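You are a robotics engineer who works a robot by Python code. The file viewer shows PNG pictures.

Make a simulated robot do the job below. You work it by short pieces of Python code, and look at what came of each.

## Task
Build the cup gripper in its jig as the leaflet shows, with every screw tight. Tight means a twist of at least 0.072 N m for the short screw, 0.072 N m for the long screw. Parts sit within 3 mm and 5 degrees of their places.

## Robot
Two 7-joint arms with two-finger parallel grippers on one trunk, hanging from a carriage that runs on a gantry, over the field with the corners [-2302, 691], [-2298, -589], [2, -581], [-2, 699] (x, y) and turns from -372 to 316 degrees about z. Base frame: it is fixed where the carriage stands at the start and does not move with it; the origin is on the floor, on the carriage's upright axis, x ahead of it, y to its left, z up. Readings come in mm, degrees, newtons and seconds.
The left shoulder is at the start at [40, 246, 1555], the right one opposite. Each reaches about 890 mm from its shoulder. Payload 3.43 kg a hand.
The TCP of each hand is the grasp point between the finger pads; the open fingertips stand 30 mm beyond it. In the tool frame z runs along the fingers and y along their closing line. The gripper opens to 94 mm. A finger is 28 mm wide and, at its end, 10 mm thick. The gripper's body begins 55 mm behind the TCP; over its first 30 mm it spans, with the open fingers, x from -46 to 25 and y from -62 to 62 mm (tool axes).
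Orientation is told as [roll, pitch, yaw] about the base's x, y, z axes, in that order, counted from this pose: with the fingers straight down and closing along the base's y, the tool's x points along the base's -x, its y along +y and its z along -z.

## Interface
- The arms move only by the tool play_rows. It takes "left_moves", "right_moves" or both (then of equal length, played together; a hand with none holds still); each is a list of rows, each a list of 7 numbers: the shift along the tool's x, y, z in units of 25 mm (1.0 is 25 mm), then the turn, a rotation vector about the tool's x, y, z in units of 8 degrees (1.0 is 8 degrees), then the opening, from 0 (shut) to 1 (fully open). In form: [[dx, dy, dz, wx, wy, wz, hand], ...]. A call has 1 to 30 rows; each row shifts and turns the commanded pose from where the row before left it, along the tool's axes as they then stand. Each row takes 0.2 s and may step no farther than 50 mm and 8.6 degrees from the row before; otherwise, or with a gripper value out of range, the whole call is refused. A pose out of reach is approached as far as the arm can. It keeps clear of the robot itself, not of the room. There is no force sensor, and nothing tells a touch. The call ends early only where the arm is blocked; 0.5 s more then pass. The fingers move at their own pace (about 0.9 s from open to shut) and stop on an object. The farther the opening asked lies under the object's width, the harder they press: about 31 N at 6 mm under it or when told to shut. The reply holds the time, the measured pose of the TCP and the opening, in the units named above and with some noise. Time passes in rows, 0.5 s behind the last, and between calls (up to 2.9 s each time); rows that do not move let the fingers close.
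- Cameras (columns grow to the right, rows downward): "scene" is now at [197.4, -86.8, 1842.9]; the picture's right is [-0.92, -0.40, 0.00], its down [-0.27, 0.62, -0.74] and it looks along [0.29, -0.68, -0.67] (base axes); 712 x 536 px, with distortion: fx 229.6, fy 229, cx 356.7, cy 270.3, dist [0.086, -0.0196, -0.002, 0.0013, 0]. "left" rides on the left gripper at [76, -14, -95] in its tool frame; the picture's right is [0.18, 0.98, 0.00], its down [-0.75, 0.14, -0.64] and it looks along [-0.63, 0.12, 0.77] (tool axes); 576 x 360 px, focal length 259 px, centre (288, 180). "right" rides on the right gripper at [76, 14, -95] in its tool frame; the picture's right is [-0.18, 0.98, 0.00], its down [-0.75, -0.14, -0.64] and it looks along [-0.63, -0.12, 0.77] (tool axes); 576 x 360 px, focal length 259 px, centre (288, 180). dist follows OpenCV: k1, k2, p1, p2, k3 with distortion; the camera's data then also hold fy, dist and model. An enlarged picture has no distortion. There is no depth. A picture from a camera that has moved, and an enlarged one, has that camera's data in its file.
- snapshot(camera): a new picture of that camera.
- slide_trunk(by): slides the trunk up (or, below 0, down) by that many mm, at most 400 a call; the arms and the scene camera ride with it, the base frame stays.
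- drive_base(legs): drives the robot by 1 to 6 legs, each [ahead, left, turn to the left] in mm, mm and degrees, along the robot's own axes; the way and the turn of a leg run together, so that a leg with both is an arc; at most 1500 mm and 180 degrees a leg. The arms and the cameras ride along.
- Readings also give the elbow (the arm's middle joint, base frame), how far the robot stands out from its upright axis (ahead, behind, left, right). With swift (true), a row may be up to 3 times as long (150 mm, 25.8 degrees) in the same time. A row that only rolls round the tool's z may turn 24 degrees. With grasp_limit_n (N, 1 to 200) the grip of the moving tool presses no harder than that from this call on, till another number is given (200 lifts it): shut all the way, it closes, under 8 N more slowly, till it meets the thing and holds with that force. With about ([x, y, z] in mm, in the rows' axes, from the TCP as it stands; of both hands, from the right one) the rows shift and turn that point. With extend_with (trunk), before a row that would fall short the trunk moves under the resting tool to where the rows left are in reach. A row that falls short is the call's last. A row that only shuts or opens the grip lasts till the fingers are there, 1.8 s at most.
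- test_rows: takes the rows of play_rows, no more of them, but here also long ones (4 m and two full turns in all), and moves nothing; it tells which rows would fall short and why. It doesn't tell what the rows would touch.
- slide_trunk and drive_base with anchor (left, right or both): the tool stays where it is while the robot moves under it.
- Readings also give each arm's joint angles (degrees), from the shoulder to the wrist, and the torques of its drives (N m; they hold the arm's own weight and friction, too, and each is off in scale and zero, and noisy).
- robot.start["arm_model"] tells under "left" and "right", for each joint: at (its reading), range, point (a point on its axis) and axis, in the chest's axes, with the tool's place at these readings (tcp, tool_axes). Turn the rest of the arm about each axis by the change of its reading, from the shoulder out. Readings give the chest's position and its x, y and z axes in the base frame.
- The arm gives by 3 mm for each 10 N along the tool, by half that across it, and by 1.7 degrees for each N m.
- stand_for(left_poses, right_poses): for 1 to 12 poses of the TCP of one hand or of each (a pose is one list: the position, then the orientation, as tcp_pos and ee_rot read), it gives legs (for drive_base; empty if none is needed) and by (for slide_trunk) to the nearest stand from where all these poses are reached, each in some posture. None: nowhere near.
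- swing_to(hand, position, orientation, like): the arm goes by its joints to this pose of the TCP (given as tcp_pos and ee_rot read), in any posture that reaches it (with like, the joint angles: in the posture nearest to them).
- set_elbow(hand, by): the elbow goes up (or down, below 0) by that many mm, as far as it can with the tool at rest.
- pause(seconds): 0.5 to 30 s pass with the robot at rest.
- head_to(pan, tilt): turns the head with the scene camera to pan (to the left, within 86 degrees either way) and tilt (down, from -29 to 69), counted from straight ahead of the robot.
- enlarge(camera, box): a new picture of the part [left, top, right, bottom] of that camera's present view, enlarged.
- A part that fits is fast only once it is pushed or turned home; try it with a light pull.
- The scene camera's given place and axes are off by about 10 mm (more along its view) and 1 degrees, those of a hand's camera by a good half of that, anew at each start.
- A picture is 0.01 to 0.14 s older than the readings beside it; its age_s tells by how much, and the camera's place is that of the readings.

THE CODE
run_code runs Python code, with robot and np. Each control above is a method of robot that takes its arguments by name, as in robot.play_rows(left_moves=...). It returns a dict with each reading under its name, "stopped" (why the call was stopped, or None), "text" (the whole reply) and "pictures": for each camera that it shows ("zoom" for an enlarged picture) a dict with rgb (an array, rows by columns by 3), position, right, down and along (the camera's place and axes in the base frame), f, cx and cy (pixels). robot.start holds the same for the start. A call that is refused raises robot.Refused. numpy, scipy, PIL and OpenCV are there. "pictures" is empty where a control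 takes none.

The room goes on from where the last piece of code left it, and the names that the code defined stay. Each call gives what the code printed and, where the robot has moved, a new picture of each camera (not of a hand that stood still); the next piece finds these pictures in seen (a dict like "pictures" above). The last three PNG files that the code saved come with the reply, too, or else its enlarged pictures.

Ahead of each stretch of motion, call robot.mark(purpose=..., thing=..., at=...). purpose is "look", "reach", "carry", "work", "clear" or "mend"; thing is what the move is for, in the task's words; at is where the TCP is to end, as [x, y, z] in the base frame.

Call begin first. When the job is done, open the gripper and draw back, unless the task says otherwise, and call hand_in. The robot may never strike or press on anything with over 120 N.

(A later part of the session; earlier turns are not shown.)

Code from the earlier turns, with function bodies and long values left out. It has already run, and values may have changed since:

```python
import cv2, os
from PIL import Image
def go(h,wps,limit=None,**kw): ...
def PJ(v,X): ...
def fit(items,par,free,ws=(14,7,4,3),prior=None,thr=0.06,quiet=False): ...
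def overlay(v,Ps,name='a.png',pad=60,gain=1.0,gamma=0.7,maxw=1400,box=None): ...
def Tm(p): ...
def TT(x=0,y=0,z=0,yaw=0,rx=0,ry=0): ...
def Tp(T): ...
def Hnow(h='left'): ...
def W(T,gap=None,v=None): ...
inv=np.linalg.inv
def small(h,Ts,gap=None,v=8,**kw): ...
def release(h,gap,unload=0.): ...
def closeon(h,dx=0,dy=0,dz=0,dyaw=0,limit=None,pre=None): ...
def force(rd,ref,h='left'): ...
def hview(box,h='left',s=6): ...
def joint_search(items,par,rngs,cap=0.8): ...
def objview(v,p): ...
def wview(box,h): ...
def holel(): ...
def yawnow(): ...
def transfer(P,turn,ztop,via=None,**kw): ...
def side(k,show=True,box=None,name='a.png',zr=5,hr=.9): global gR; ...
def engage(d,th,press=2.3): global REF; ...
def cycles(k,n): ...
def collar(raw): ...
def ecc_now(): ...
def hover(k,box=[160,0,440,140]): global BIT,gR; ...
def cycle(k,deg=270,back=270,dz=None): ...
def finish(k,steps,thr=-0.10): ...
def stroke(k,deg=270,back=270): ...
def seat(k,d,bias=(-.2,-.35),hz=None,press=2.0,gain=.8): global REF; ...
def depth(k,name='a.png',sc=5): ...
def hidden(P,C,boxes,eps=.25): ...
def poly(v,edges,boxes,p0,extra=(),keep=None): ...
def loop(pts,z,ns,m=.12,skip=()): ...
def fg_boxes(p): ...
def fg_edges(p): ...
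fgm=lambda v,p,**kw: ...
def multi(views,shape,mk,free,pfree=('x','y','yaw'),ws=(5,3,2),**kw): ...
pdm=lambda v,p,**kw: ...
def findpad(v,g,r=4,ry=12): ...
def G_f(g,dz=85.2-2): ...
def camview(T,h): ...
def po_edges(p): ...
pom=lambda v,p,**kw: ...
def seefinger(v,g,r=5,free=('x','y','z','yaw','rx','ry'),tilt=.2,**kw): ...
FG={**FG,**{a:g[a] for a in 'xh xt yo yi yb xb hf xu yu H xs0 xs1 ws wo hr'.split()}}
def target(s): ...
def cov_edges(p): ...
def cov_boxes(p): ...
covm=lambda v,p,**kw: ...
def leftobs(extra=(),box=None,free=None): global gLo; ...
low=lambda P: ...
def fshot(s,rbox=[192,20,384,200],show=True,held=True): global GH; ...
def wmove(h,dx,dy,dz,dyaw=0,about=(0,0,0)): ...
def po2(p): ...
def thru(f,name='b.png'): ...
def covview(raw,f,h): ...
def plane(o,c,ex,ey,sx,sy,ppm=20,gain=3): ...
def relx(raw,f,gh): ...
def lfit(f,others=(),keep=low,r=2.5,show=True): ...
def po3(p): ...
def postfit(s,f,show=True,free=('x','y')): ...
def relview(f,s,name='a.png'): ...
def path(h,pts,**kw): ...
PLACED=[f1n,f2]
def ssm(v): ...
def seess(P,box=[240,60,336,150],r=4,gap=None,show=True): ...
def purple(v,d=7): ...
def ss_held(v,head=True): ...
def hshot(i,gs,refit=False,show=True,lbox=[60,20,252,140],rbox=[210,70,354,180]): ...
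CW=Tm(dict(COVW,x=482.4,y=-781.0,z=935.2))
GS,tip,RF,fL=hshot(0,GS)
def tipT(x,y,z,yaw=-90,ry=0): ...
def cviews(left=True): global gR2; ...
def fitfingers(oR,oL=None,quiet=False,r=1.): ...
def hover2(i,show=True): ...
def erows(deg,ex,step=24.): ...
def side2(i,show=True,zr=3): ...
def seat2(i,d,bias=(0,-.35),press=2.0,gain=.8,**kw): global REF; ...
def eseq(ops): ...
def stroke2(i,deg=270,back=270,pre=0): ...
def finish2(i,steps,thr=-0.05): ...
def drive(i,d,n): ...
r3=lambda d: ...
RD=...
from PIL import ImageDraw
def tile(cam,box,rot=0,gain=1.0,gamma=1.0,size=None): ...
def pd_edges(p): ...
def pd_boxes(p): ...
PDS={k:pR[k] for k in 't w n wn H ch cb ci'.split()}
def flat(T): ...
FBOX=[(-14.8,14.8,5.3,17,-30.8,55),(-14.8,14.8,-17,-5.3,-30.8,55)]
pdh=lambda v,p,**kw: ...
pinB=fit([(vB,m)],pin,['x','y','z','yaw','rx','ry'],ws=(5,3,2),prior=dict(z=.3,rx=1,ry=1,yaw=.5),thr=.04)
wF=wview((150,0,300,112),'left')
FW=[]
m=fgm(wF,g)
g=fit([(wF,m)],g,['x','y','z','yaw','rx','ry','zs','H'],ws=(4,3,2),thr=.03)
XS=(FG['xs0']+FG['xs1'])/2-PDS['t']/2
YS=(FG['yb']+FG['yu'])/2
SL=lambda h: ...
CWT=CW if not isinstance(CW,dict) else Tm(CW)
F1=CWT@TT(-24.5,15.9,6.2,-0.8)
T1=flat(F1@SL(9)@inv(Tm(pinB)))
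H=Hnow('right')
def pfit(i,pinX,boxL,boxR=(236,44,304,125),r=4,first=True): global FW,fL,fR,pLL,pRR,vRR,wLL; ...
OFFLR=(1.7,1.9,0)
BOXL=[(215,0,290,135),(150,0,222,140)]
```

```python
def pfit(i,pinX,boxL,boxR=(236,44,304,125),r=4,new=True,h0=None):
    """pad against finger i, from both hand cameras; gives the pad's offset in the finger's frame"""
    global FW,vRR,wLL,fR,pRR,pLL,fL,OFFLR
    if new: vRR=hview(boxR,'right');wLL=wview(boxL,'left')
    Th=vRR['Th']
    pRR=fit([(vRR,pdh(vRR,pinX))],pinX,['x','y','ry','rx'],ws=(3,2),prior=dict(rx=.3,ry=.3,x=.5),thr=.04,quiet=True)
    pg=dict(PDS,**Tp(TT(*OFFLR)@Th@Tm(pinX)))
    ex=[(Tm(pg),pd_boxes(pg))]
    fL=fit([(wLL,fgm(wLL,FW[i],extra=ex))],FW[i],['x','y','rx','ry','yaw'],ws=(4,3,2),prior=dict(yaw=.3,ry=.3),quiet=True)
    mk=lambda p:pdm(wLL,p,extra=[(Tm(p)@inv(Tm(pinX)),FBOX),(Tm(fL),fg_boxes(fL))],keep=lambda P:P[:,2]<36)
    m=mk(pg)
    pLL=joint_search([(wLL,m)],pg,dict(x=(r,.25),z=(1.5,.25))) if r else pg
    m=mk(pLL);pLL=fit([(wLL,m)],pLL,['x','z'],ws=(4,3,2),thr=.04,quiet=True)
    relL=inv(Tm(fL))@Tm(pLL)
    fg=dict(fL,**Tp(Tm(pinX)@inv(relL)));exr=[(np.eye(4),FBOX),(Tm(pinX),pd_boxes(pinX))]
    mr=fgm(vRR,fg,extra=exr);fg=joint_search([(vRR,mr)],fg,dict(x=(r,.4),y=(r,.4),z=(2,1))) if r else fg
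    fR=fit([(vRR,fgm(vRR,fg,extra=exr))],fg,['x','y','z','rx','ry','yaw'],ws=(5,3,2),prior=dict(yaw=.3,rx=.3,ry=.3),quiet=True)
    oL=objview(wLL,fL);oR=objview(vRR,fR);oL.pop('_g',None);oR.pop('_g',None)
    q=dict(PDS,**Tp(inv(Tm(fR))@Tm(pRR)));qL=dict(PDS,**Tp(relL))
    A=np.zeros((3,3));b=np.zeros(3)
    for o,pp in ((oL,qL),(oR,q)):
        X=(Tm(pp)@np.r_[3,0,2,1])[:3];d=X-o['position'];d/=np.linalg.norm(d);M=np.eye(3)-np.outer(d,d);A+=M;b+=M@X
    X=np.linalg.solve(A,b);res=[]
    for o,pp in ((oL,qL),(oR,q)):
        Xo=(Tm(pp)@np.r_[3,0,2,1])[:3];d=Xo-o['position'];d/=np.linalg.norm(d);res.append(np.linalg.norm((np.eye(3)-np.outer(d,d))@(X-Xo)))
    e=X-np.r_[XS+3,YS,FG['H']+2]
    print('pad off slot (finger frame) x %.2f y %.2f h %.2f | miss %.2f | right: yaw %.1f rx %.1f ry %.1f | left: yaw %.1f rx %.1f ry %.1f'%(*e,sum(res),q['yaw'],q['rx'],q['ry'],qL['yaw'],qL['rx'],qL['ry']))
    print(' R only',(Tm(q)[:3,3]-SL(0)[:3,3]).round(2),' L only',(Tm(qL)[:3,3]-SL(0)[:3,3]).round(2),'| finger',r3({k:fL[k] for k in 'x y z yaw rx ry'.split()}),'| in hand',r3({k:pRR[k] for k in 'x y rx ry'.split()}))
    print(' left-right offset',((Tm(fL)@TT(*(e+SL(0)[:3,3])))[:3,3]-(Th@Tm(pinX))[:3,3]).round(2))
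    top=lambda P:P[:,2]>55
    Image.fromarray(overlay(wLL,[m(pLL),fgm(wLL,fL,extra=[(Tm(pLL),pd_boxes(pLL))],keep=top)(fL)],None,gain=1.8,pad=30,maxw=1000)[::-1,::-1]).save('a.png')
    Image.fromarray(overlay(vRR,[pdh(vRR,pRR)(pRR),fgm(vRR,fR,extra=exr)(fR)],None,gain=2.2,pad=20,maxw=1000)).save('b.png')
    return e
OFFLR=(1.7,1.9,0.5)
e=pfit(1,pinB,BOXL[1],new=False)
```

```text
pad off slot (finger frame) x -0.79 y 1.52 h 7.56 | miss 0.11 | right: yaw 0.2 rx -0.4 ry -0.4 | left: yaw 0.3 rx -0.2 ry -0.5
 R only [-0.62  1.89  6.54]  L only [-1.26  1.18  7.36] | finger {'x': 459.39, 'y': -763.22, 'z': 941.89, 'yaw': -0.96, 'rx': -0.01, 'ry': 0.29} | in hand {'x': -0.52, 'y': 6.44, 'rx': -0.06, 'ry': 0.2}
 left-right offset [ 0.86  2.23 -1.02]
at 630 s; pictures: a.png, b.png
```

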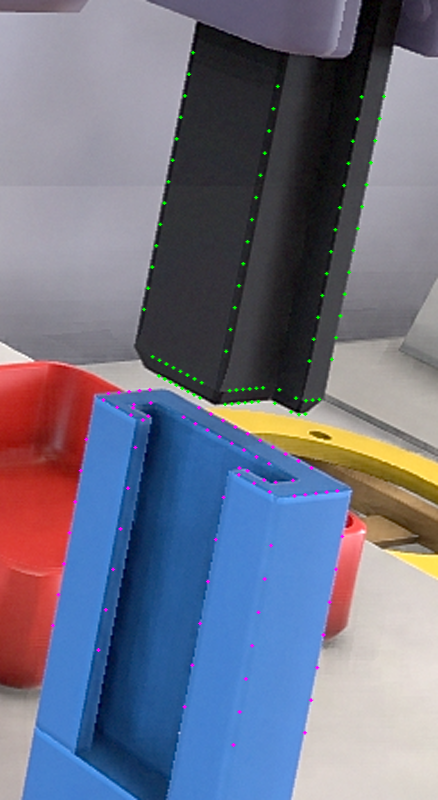

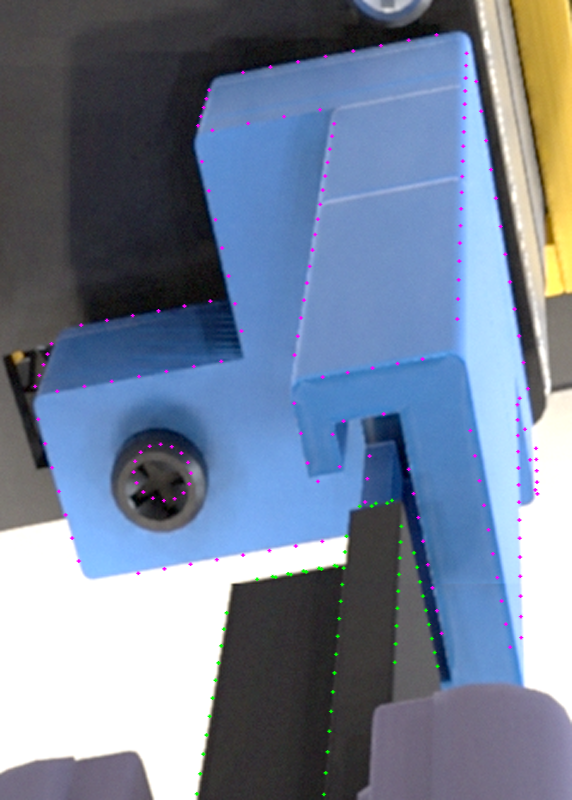

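```python
small('right',wmove('right',0.6,-1.3,-4.6),v=4)
OFFLR=(0.86,2.23,-0.8)
e=pfit(1,pinB,BOXL[1],r=2)
```

```text
t 631.1 right tcp [437.1, -778.8, 1100.9] [-0.2, 0.1, 89.3] gap 11.3 q [102.3, 9.6, -114.7, 90.7, -67.3, 11.6, 59.6] chestz 1408.2 stopped None
pad off slot (finger frame) x 0.37 y 0.16 h 3.15 | miss 0.41 | right: yaw 0.3 rx -0.6 ry -0.3 | left: yaw 0.2 rx -0.2 ry -0.2
 R only [ 1.01  1.79 -1.13]  L only [-0.79 -0.53  2.75] | finger {'x': 459.46, 'y': -763.26, 'z': 941.89, 'yaw': -0.99, 'rx': 0.08, 'ry': 0.17} | in hand {'x': -0.51, 'y': 6.43, 'rx': -0.06, 'ry': 0.18}
 left-right offset [1.33 2.9  0.51]
at 631 s; pictures: scene, right, a.png, b.png
```

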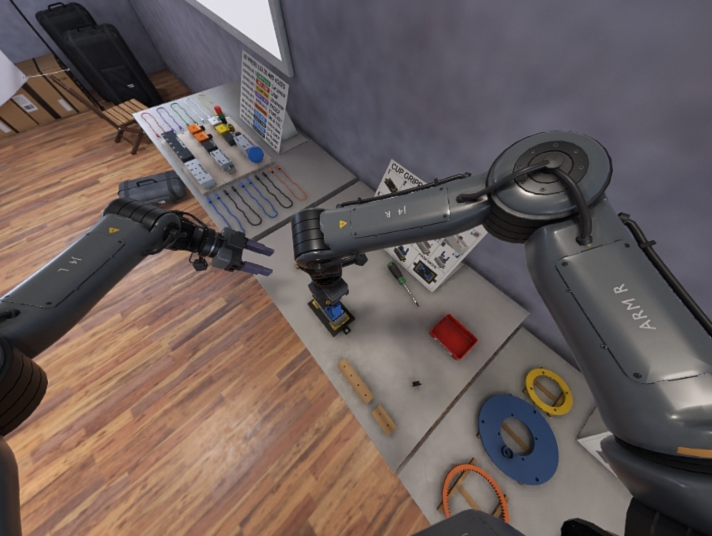

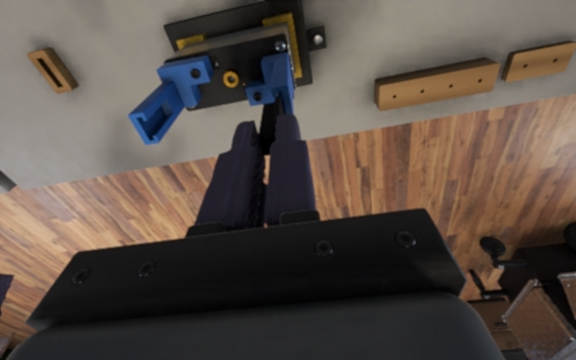

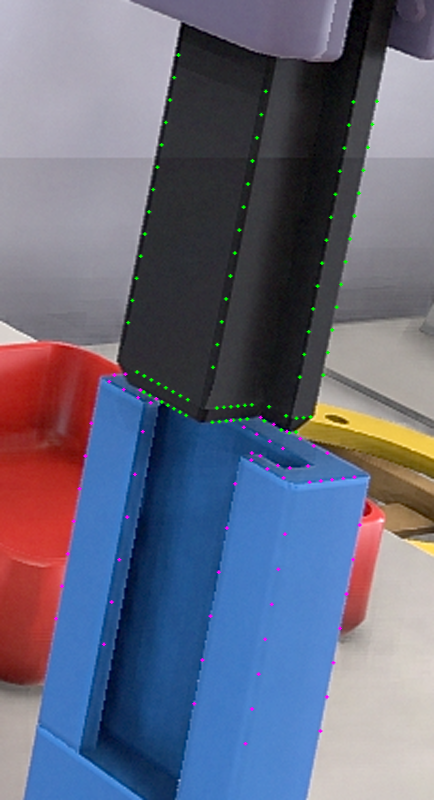

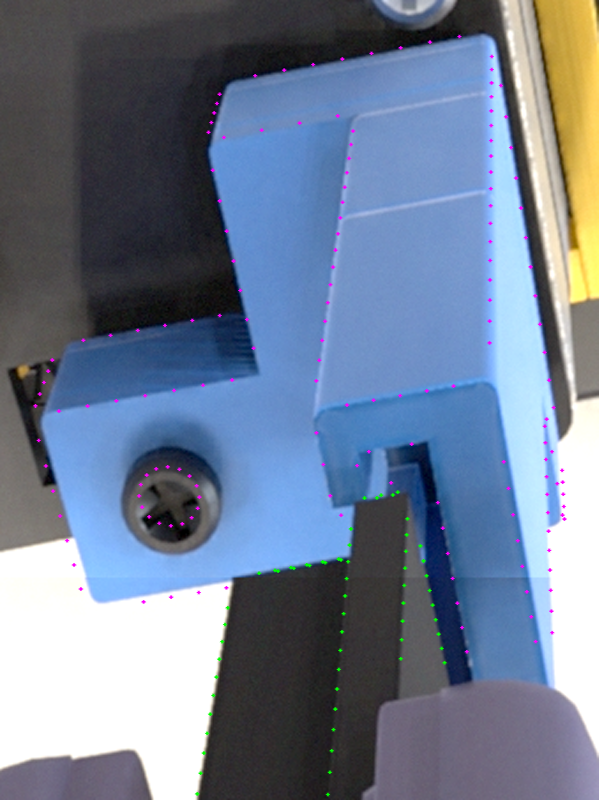

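```python
def rim(v,Tpad,h,name,half=(16,20),sc=24,gain=2.0):
    """picture laid on the plane h below the pad's foot, in the pad's frame, with the pad's outline"""
    xs=np.arange(-half[0]+4,half[0]+4,1/sc);ys=np.arange(half[1],-half[1],-1/sc);X,Y=np.meshgrid(xs,ys)
    P=np.c_[X.ravel(),Y.ravel(),np.full(X.size,-h),np.ones(X.size)]@Tpad.T;uv=PJ(v,P[:,:3]).astype(np.float32)
    im=cv2.remap(v['rgb'],uv[:,0].reshape(X.shape),uv[:,1].reshape(X.shape),cv2.INTER_CUBIC);im=np.clip(255*(im/255.*gain)**.8,0,255).astype(np.uint8)
    I=Image.fromarray(im);d=ImageDraw.Draw(I);t,w,n,wn=[PDS[k] for k in 't w n wn'.split()]
    px=lambda x,y:((x-xs[0])*sc,(ys[0]-y)*sc)
    d.line([px(*q) for q in [(0,-w),(t,-w),(t,-wn),(n,-wn),(n,wn),(t,wn),(t,w),(0,w),(0,-w)]],fill='yellow')
    I.save(name)
rim(vRR,Tm(pRR),3.15,'a.png')
rim(wLL,Tm(fL)@TT(*(e+SL(0)[:3,3])),3.15,'b.png',gain=1.6)
```

```text
at 631 s; pictures: a.png, b.png
```

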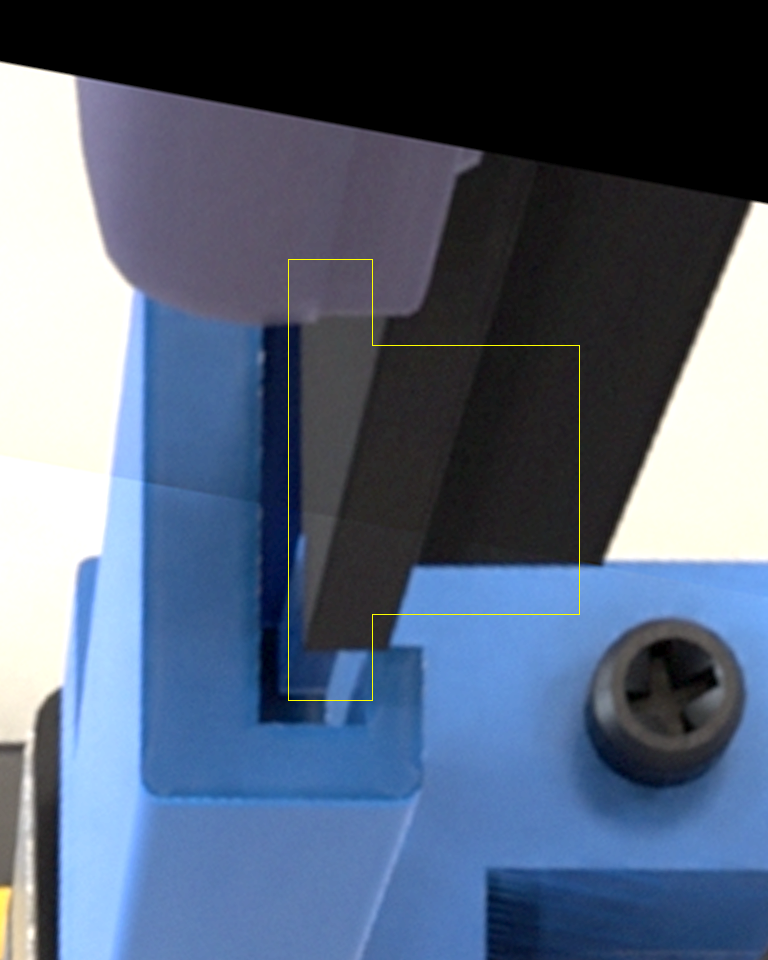

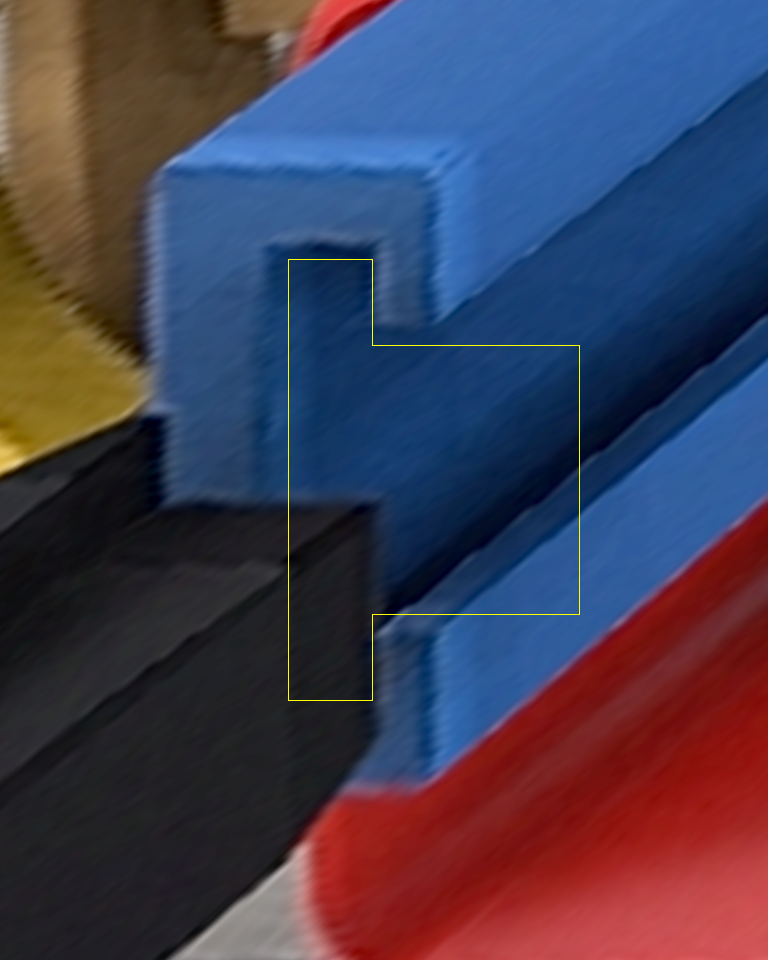

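```python
REF=RD
path('right',[(-0.4,-0.2,-1.2),(-0.45,-0.25,-2.7),(-0.45,-0.25,-4.5),(-0.45,-0.25,-7),(-0.45,-0.25,-9.5),(-0.45,-0.25,-11)])
print('force',force(RD,REF,'right'))
OFFLR=(1.3,2.7,0.3)
e=pfit(1,pinB,BOXL[1],r=1.5)
```

```text
t 632.8 right tcp [437.2, -780.8, 1091.1] [-0.3, 0.1, 89.3] gap 11.3 q [101.2, 9.6, -115.3, 90.4, -66.6, 10.5, 59.3] chestz 1408.2 stopped None
force [0.43 0.07 0.35]
pad off slot (finger frame) x -0.50 y -0.73 h -7.87 | miss 0.07 | right: yaw -0.6 rx -0.5 ry -0.4 | left: yaw -0.6 rx -0.3 ry -0.4
 R only [-0.36 -0.38 -8.77]  L only [-0.98 -1.05 -8.1 ] | finger {'x': 459.65, 'y': -763.29, 'z': 941.89, 'yaw': -0.28, 'rx': 0.11, 'ry': 0.31} | in hand {'x': -0.61, 'y': 6.46, 'rx': -0.06, 'ry': 0.17}
 left-right offset [ 1.8   3.01 -0.47]
at 633 s; pictures: scene, right, a.png, b.png
```

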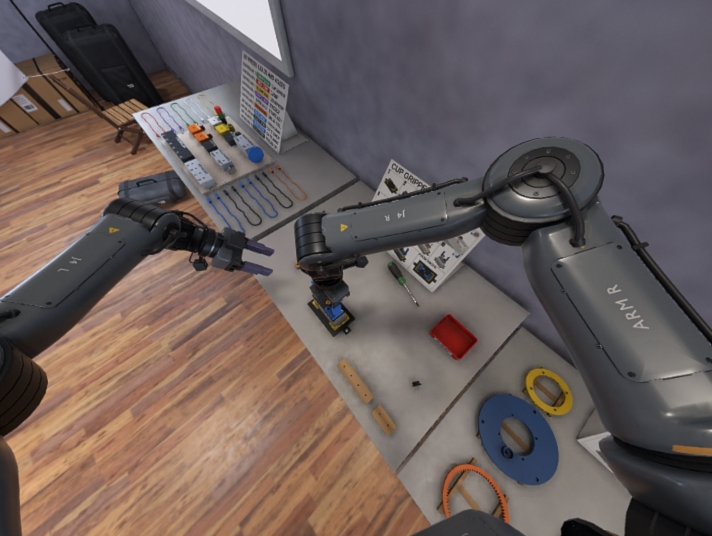

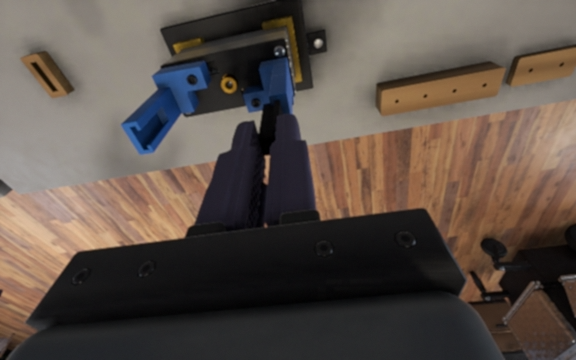

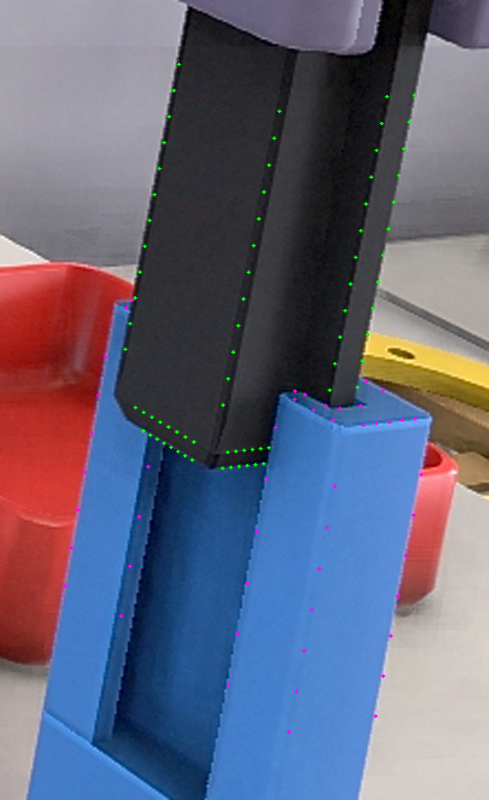

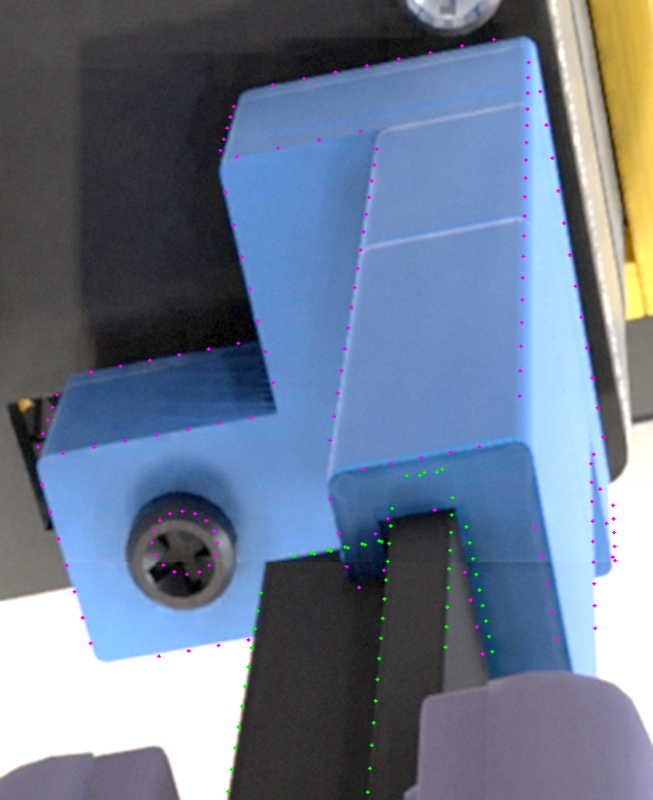

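```python
REF=RD
path('right',[(0.1,0.2,-2.5),(0.3,0.5,-7),(0.3,0.6,-13),(0.3,0.6,-19),(0.3,0.6,-24),(0.3,0.6,-28),(0.3,0.6,-30.5)])
print('force',force(RD,REF,'right'))
def seat(i,box,guess_h,gripped=True,name='a.png'):
    """left camera alone: how deep the pad stands in finger i"""
    global wLL,fL,pLL
    wLL=wview(box,'left');f=FW[i];pg=dict(PDS,**Tp(Tm(f)@SL(guess_h)))
    ex=[(Tm(pg),pd_boxes(pg))]+([(Tm(pg)@inv(Tm(pinB)),FBOX)] if gripped else [])
    fL=fit([(wLL,fgm(wLL,f,extra=ex))],f,['x','y','z','rx','ry','yaw'],ws=(6,4,3,2),prior=dict(yaw=.5,ry=.5,z=.2))
    o=objview(wLL,fL);o.pop('_g',None);f0=dict(fL,x=0,y=0,z=0,yaw=0,rx=0,ry=0);pg=dict(PDS,**Tp(SL(guess_h)))
    m=pdm(o,pg,extra=[(np.eye(4),fg_boxes(f0))]+([(Tm(pg)@inv(Tm(pinB)),FBOX)] if gripped else []))
    pLL=joint_search([(o,m)],pg,dict(z=(2,.25),x=(.5,.25)));pLL=fit([(o,m)],pLL,['x','y','z'],ws=(4,3,2),thr=.04,prior=dict(x=.4,y=.4))
    print('pad foot over the floor %.2f'%(pLL['z']-FG['zs']),'x,y off',round(pLL['x']-XS,2),round(pLL['y']-YS,2))
    Image.fromarray(overlay(o,[m(pLL),fgm(o,f0,extra=[(Tm(pLL),pd_boxes(pLL))],keep=lambda P:P[:,2]>35)(f0)],None,gain=1.8,pad=70,maxw=1000)[::-1,::-1]).save(name)
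seat(1,BOXL[1],-38.5)
tile('left',(160,76,208,112),180,1.8,0.8,2).save('b.png')
```

```text
t 634.4 right tcp [437.0, -778.4, 1057.9] [-0.2, 0.1, 89.3] gap 11.3 q [97.8, 8.6, -116.7, 88.3, -64.7, 8.2, 58.4] chestz 1408.2 stopped None
force [ 0.01 -0.21 -0.55]
fit: n 105 of 165 inl 101 med 0.33 x=459.73(0.13) y=-763.40(0.10) z=941.87(0.07) rx=0.05(0.13) ry=0.30(0.14) yaw=-0.84(0.19)
fit: n 35 of 60 inl 33 med 0.39 x=-29.19(0.13) y=-14.81(0.15) z=45.92(0.11)
pad foot over the floor 0.92 x,y off -0.51 0.38
at 634 s; pictures: scene, right, a.png, b.png
```

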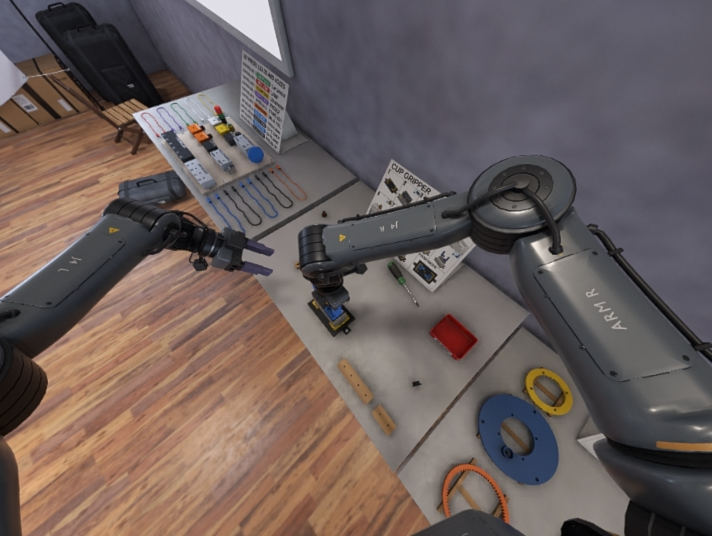

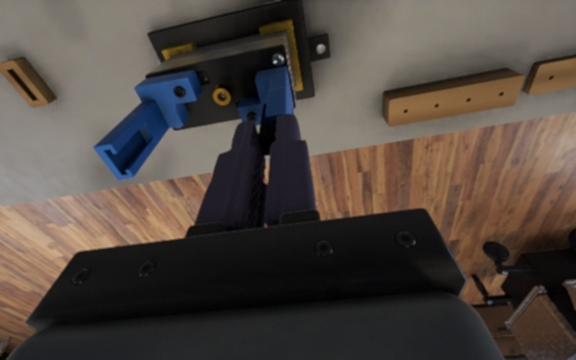

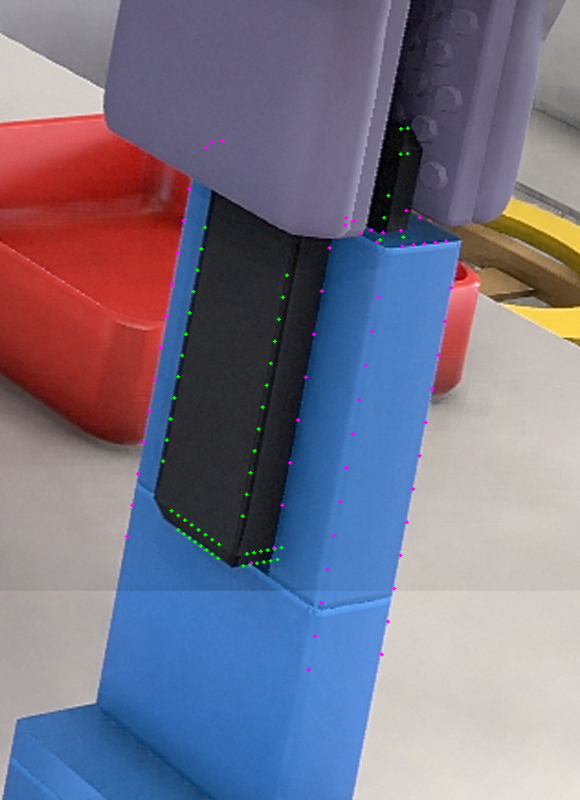

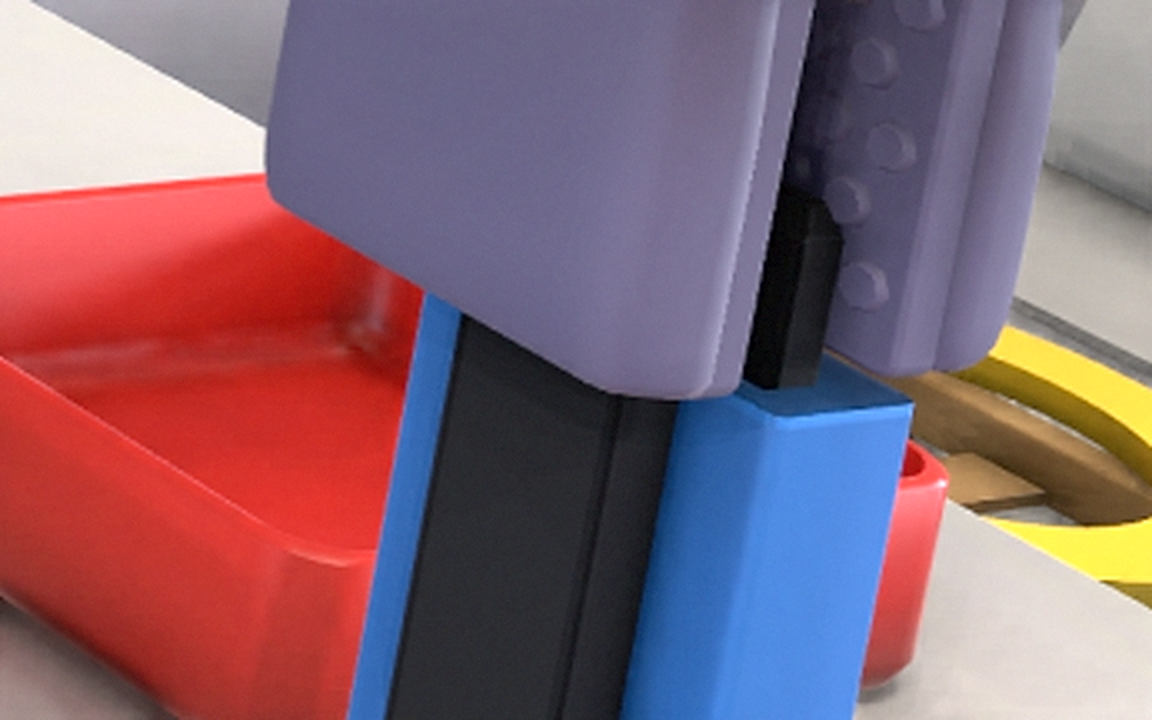

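```python
REF=RD
robot.mark(purpose='work',thing='pad',at=[435,-780,1056])
path('right',[(0,0,-1.2),(0,0,-2.4),(0,0,-3.4)])
print('force',force(RD,REF,'right'))
seat(1,BOXL[1],-40)
tile('left',(160,76,208,112),180,1.8,0.8,2).save('b.png')
```

```text
t 635.2 right tcp [437.2, -779.3, 1057.7] [-0.1, 0.4, 89.3] gap 11.3 q [97.7, 8.4, -116.8, 87.9, -64.8, 8.3, 58.3] chestz 1408.3 stopped None
force [-1.5  -0.36  5.98]
fit: n 105 of 162 inl 104 med 0.31 x=459.97(0.12) y=-763.29(0.09) z=941.88(0.07) rx=-0.06(0.13) ry=0.25(0.15) yaw=-0.81(0.18)
fit: n 37 of 55 inl 33 med 0.39 x=-29.21(0.15) y=-15.08(0.15) z=44.89(0.12)
pad foot over the floor -0.11 x,y off -0.52 0.12
at 635 s; pictures: scene, a.png, b.png
```

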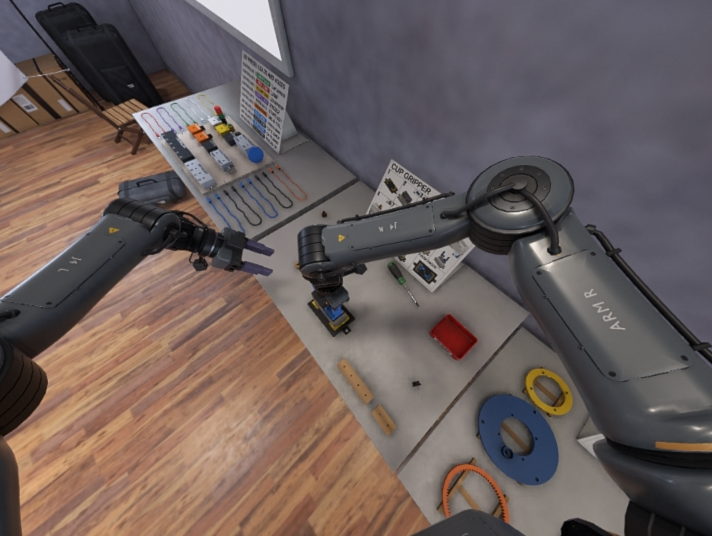

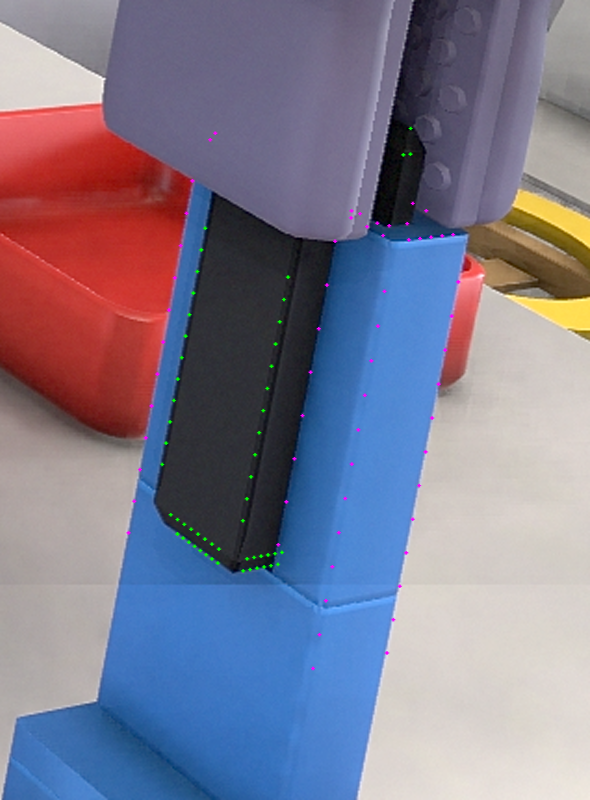

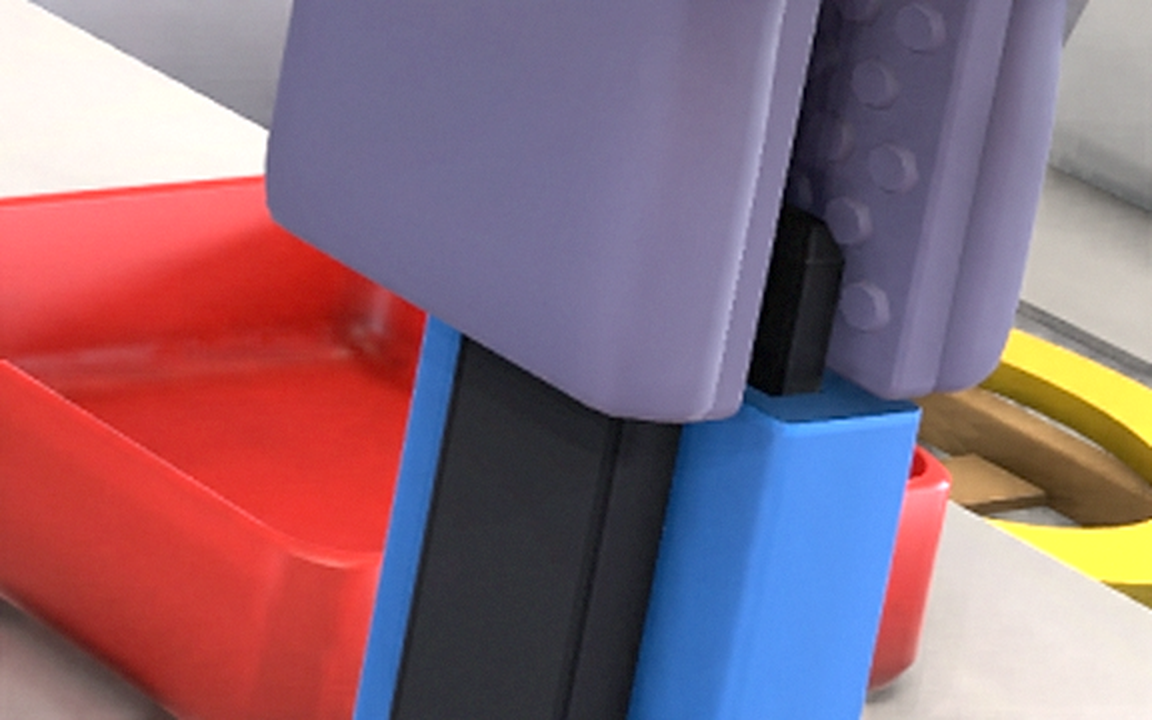

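```python
robot.mark(purpose='clear',thing='pad',at=[435,-780,1085])
release('right',30,2.2)
PAr=dict(PDS,x=118.3,y=-837,z=850,yaw=-28,rx=0,ry=0)
PIN2=TT(0,-6.08,-69.8,90)
GA=Tm(PAr)@inv(PIN2);print(r3(Tp(GA)))
H=Hnow('right')
robot.mark(purpose='reach',thing='pad',at=[float(x) for x in GA[:3,3].round()])
go('right',[W(TT(0,0,28)@H,30,15),W(TT(300,-805,1070,160),34),W(TT(135,-838,985,235),34),W(GA@TT(0,0,24),34,20)])
```

```text
t 636.1 right tcp [436.7, -779.7, 1057.6] [-0.1, 0.3, 89.3] gap 29.9 q [98.9, 8.3, -117.8, 88.6, -63.7, 9.2, 59.0] chestz 1406.0 stopped None
{'x': 123.67, 'y': -839.85, 'z': 919.8, 'rx': 0.0, 'ry': 0.0, 'yaw': -118.0}
t 641.6 right tcp [124.9, -838.8, 944.0] [0.2, 0.1, -117.9] gap 34.2 q [77.4, 42.4, -126.7, 133.3, -59.9, -36.8, -90.4] chestz 1405.2 stopped None
at 642 s; pictures: scene, right
```

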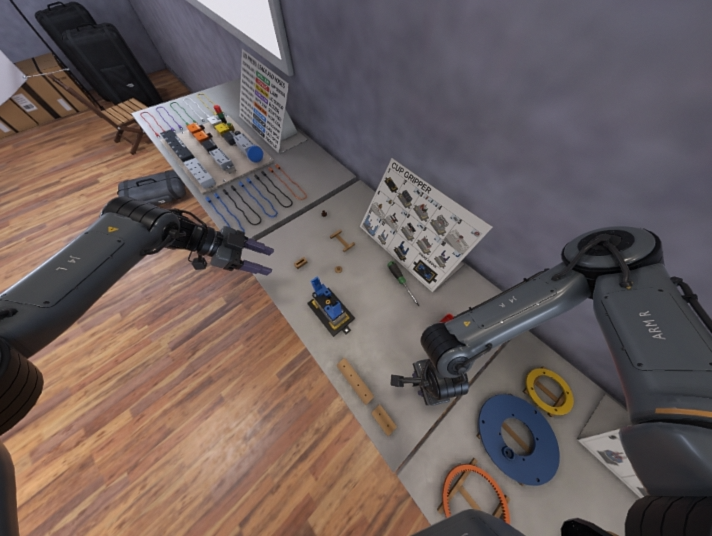

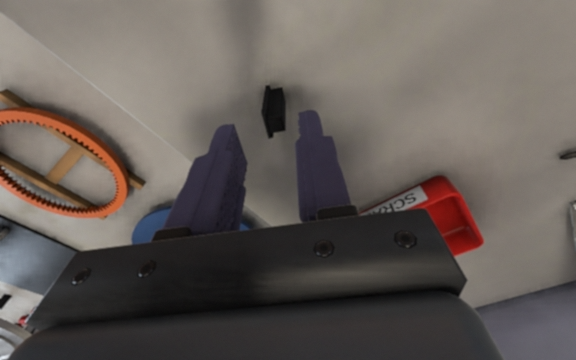

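```python
wA=wview((240,78,310,148),'right')
pa=findpad(wA,PAr,r=4,ry=6);pa=fit([(wA,pdm(wA,pa))],pa,['x','y','yaw'],ws=(3,2),thr=.04)
D=flat(inv(wA['Th'])@Tm(pa)@inv(PIN2));print(r3(Tp(D)))
Image.fromarray(overlay(wA,[pdm(wA,pa)(pa)],None,gain=3,pad=40,maxw=900)).save('b.png')
seat(1,BOXL[1],-40,gripped=False)
```

```text
fit: n 88 of 158 inl 76 med 0.37 x=120.32(0.04) y=-835.83(0.05) yaw=-26.41(0.26)
fit: n 75 of 158 inl 72 med 0.20 x=120.34(0.03) y=-835.80(0.04) yaw=-26.30(0.21)
{'x': -1.44, 'y': 1.49, 'z': -23.42, 'rx': 0.0, 'ry': 0.0, 'yaw': 1.57}
fit: n 101 of 177 inl 98 med 0.25 x=460.02(0.29) y=-763.49(0.22) z=941.54(0.21) rx=0.21(0.13) ry=0.32(0.12) yaw=-0.58(0.17)
fit: n 87 of 126 inl 78 med 0.36 x=-27.72(0.42) y=-13.81(0.33) z=45.93(0.20)
pad foot over the floor 0.93 x,y off 0.96 1.38
at 642 s; pictures: b.png, a.png
```

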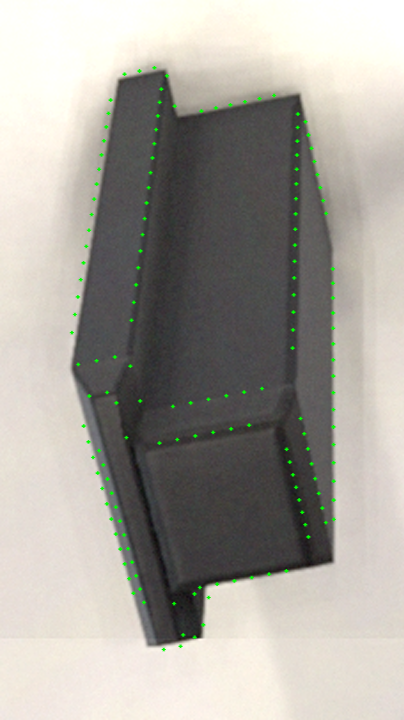

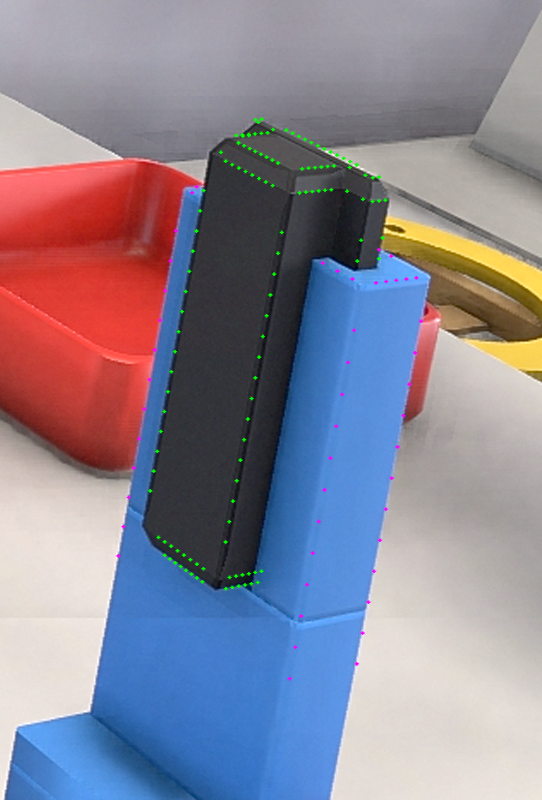

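```python
m=pdm(wA,pa);pa=joint_search([(wA,m)],pa,dict(x=(1,.2),y=(1,.2),yaw=(4,.5)));pa=fit([(wA,pdm(wA,pa))],pa,['x','y','yaw'],ws=(3,2),thr=.04)
D=flat(inv(wA['Th'])@Tm(pa)@inv(PIN2));print(r3(Tp(D)))
Image.fromarray(overlay(wA,[pdm(wA,pa)(pa)],None,gain=3,pad=40,maxw=900)).save('b.png')
```

```text
fit: n 75 of 158 inl 70 med 0.28 x=120.35(0.03) y=-835.78(0.04) yaw=-26.36(0.22)
{'x': -1.46, 'y': 1.5, 'z': -23.42, 'rx': 0.0, 'ry': 0.0, 'yaw': 1.52}
at 642 s; pictures: b.png
```

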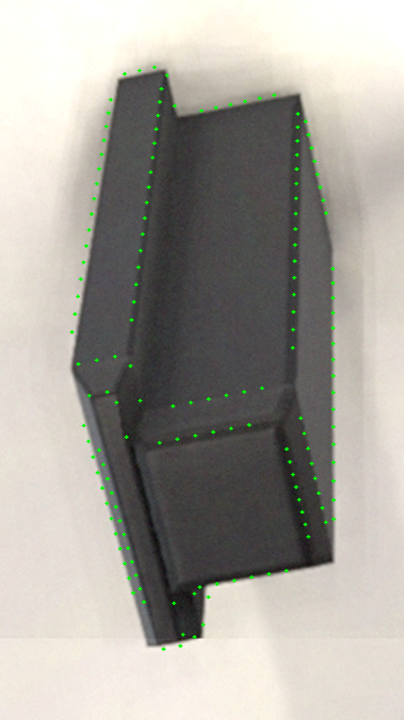

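```python
pz=fit([(wA,pdm(wA,pa))],pa,['x','y','z','yaw'],ws=(4,3,2),thr=.04)
small('right',flat(Hnow('right')@TT(-1.2,1.2,-23.4,1.5)),26,v=9)
wA2=wview((240,78,310,160),'right')
p2=findpad(wA2,pa,r=2,ry=3);pin2=dict(PDS,**Tp(inv(wA2['Th'])@Tm(p2)));print(r3(Tp(Tm(pin2))))
Image.fromarray(overlay(wA2,[pdm(wA2,p2)(p2)],None,gain=3,pad=80,maxw=900)).save('a.png')
tile('left',(88,28,136,72),180,2.5,0.8,2).save('c.png')
```

```text
fit: n 75 of 158 inl 71 med 0.22 x=119.95(0.12) y=-836.31(0.14) z=848.70(0.36) yaw=-26.74(0.30)
t 642.7 right tcp [126.5, -839.0, 922.0] [-0.1, 0.0, -116.6] gap 26.0 q [71.6, 43.5, -123.7, 129.0, -58.8, -38.5, -96.9] chestz 1406.9 stopped None
fit: n 107 of 166 inl 94 med 0.37 x=119.68(0.03) y=-837.08(0.04) yaw=-27.31(0.21)
{'x': -0.63, 'y': -6.52, 'z': -71.87, 'rx': 0.11, 'ry': -0.08, 'yaw': 89.18}
at 643 s; pictures: scene, right, a.png, c.png
```

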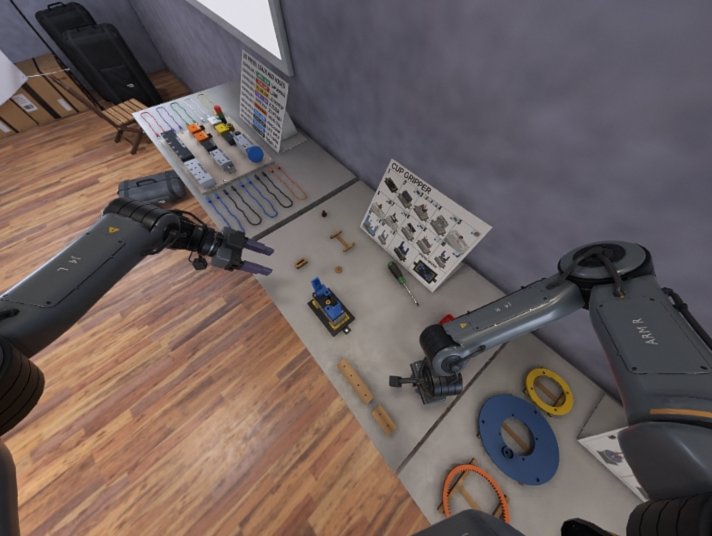

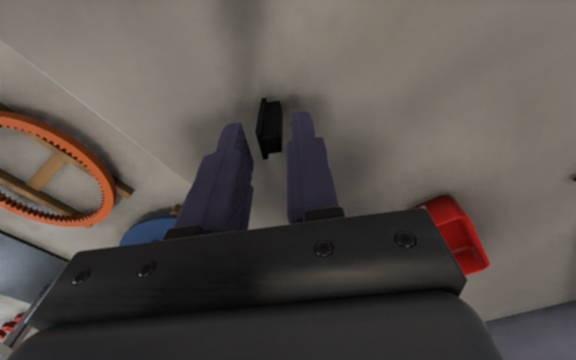

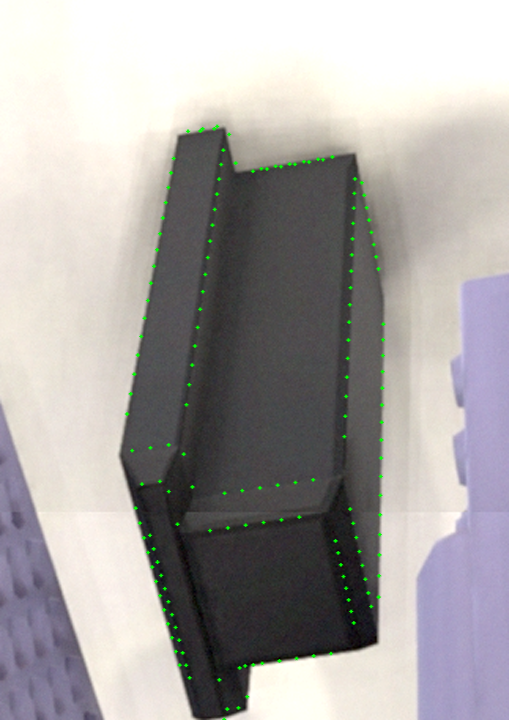

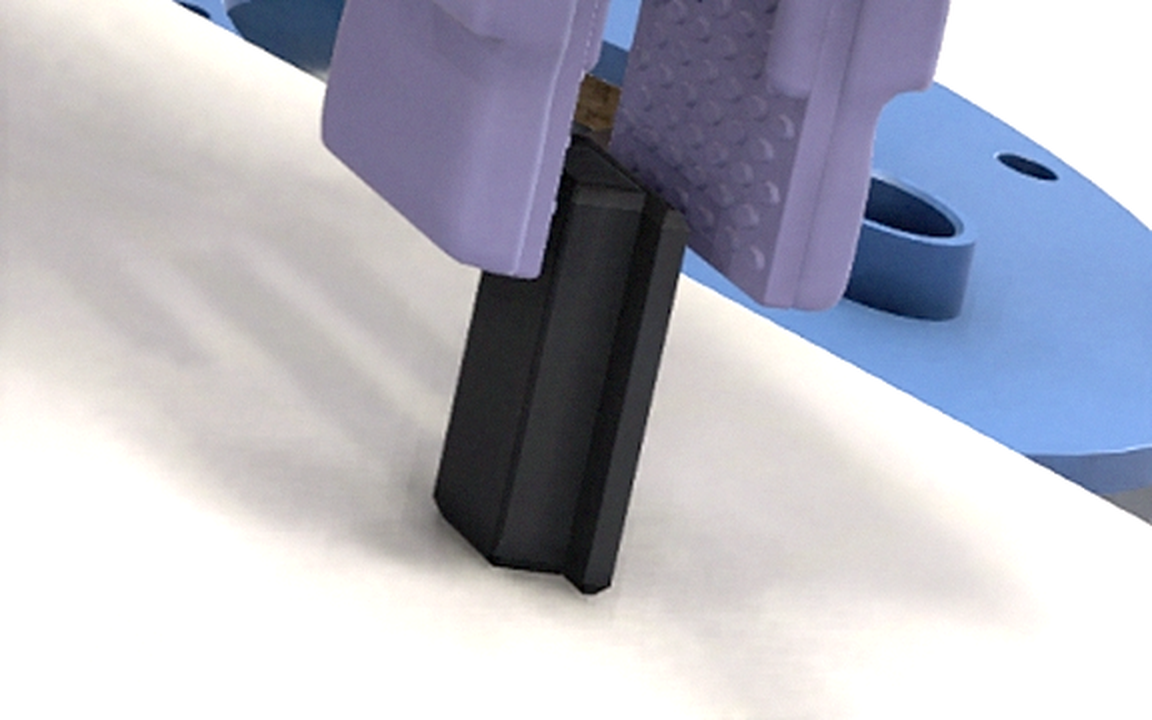

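```python
closeon('right',0,-0.4,-1.1,-0.7)
vA=hview((240,78,310,160),'right')
g=dict(pin2,y=-6.1,z=-70.6,yaw=90,rx=0,ry=0);m=pdh(vA,g)
g=joint_search([(vA,m)],g,dict(x=(1.5,.25),y=(1,.25)))
pinA=fit([(vA,pdh(vA,g))],g,['x','y','z','yaw','rx','ry'],ws=(5,3,2),prior=dict(z=.7,rx=.5,ry=.5,yaw=.5),thr=.04);print(r3(Tp(Tm(pinA))), r3(Tp(vA['Th'])))
Image.fromarray(overlay(vA,[pdh(vA,pinA)(pinA)],None,gain=3,pad=80,maxw=900)).save('a.png')
tile('left',(88,28,136,72),180,2.5,0.8,2).save('c.png')
```

```text
t 643.5 right tcp [125.0, -838.8, 919.9] [0.0, 0.0, -117.0] gap 11.0 q [71.3, 43.5, -123.7, 128.7, -58.5, -38.6, -96.8] chestz 1406.8 stopped None
fit: n 51 of 88 inl 48 med 0.34 x=0.03(0.11) y=-6.64(0.05) z=-70.63(0.24) yaw=89.99(0.15) rx=0.33(0.09) ry=0.10(0.09)
{'x': 0.03, 'y': -6.64, 'z': -70.63, 'rx': 0.33, 'ry': 0.1, 'yaw': 89.99} {'x': 125.62, 'y': -840.1, 'z': 919.23, 'rx': -0.03, 'ry': -0.02, 'yaw': -116.95}
at 644 s; pictures: scene, right, a.png, c.png
```

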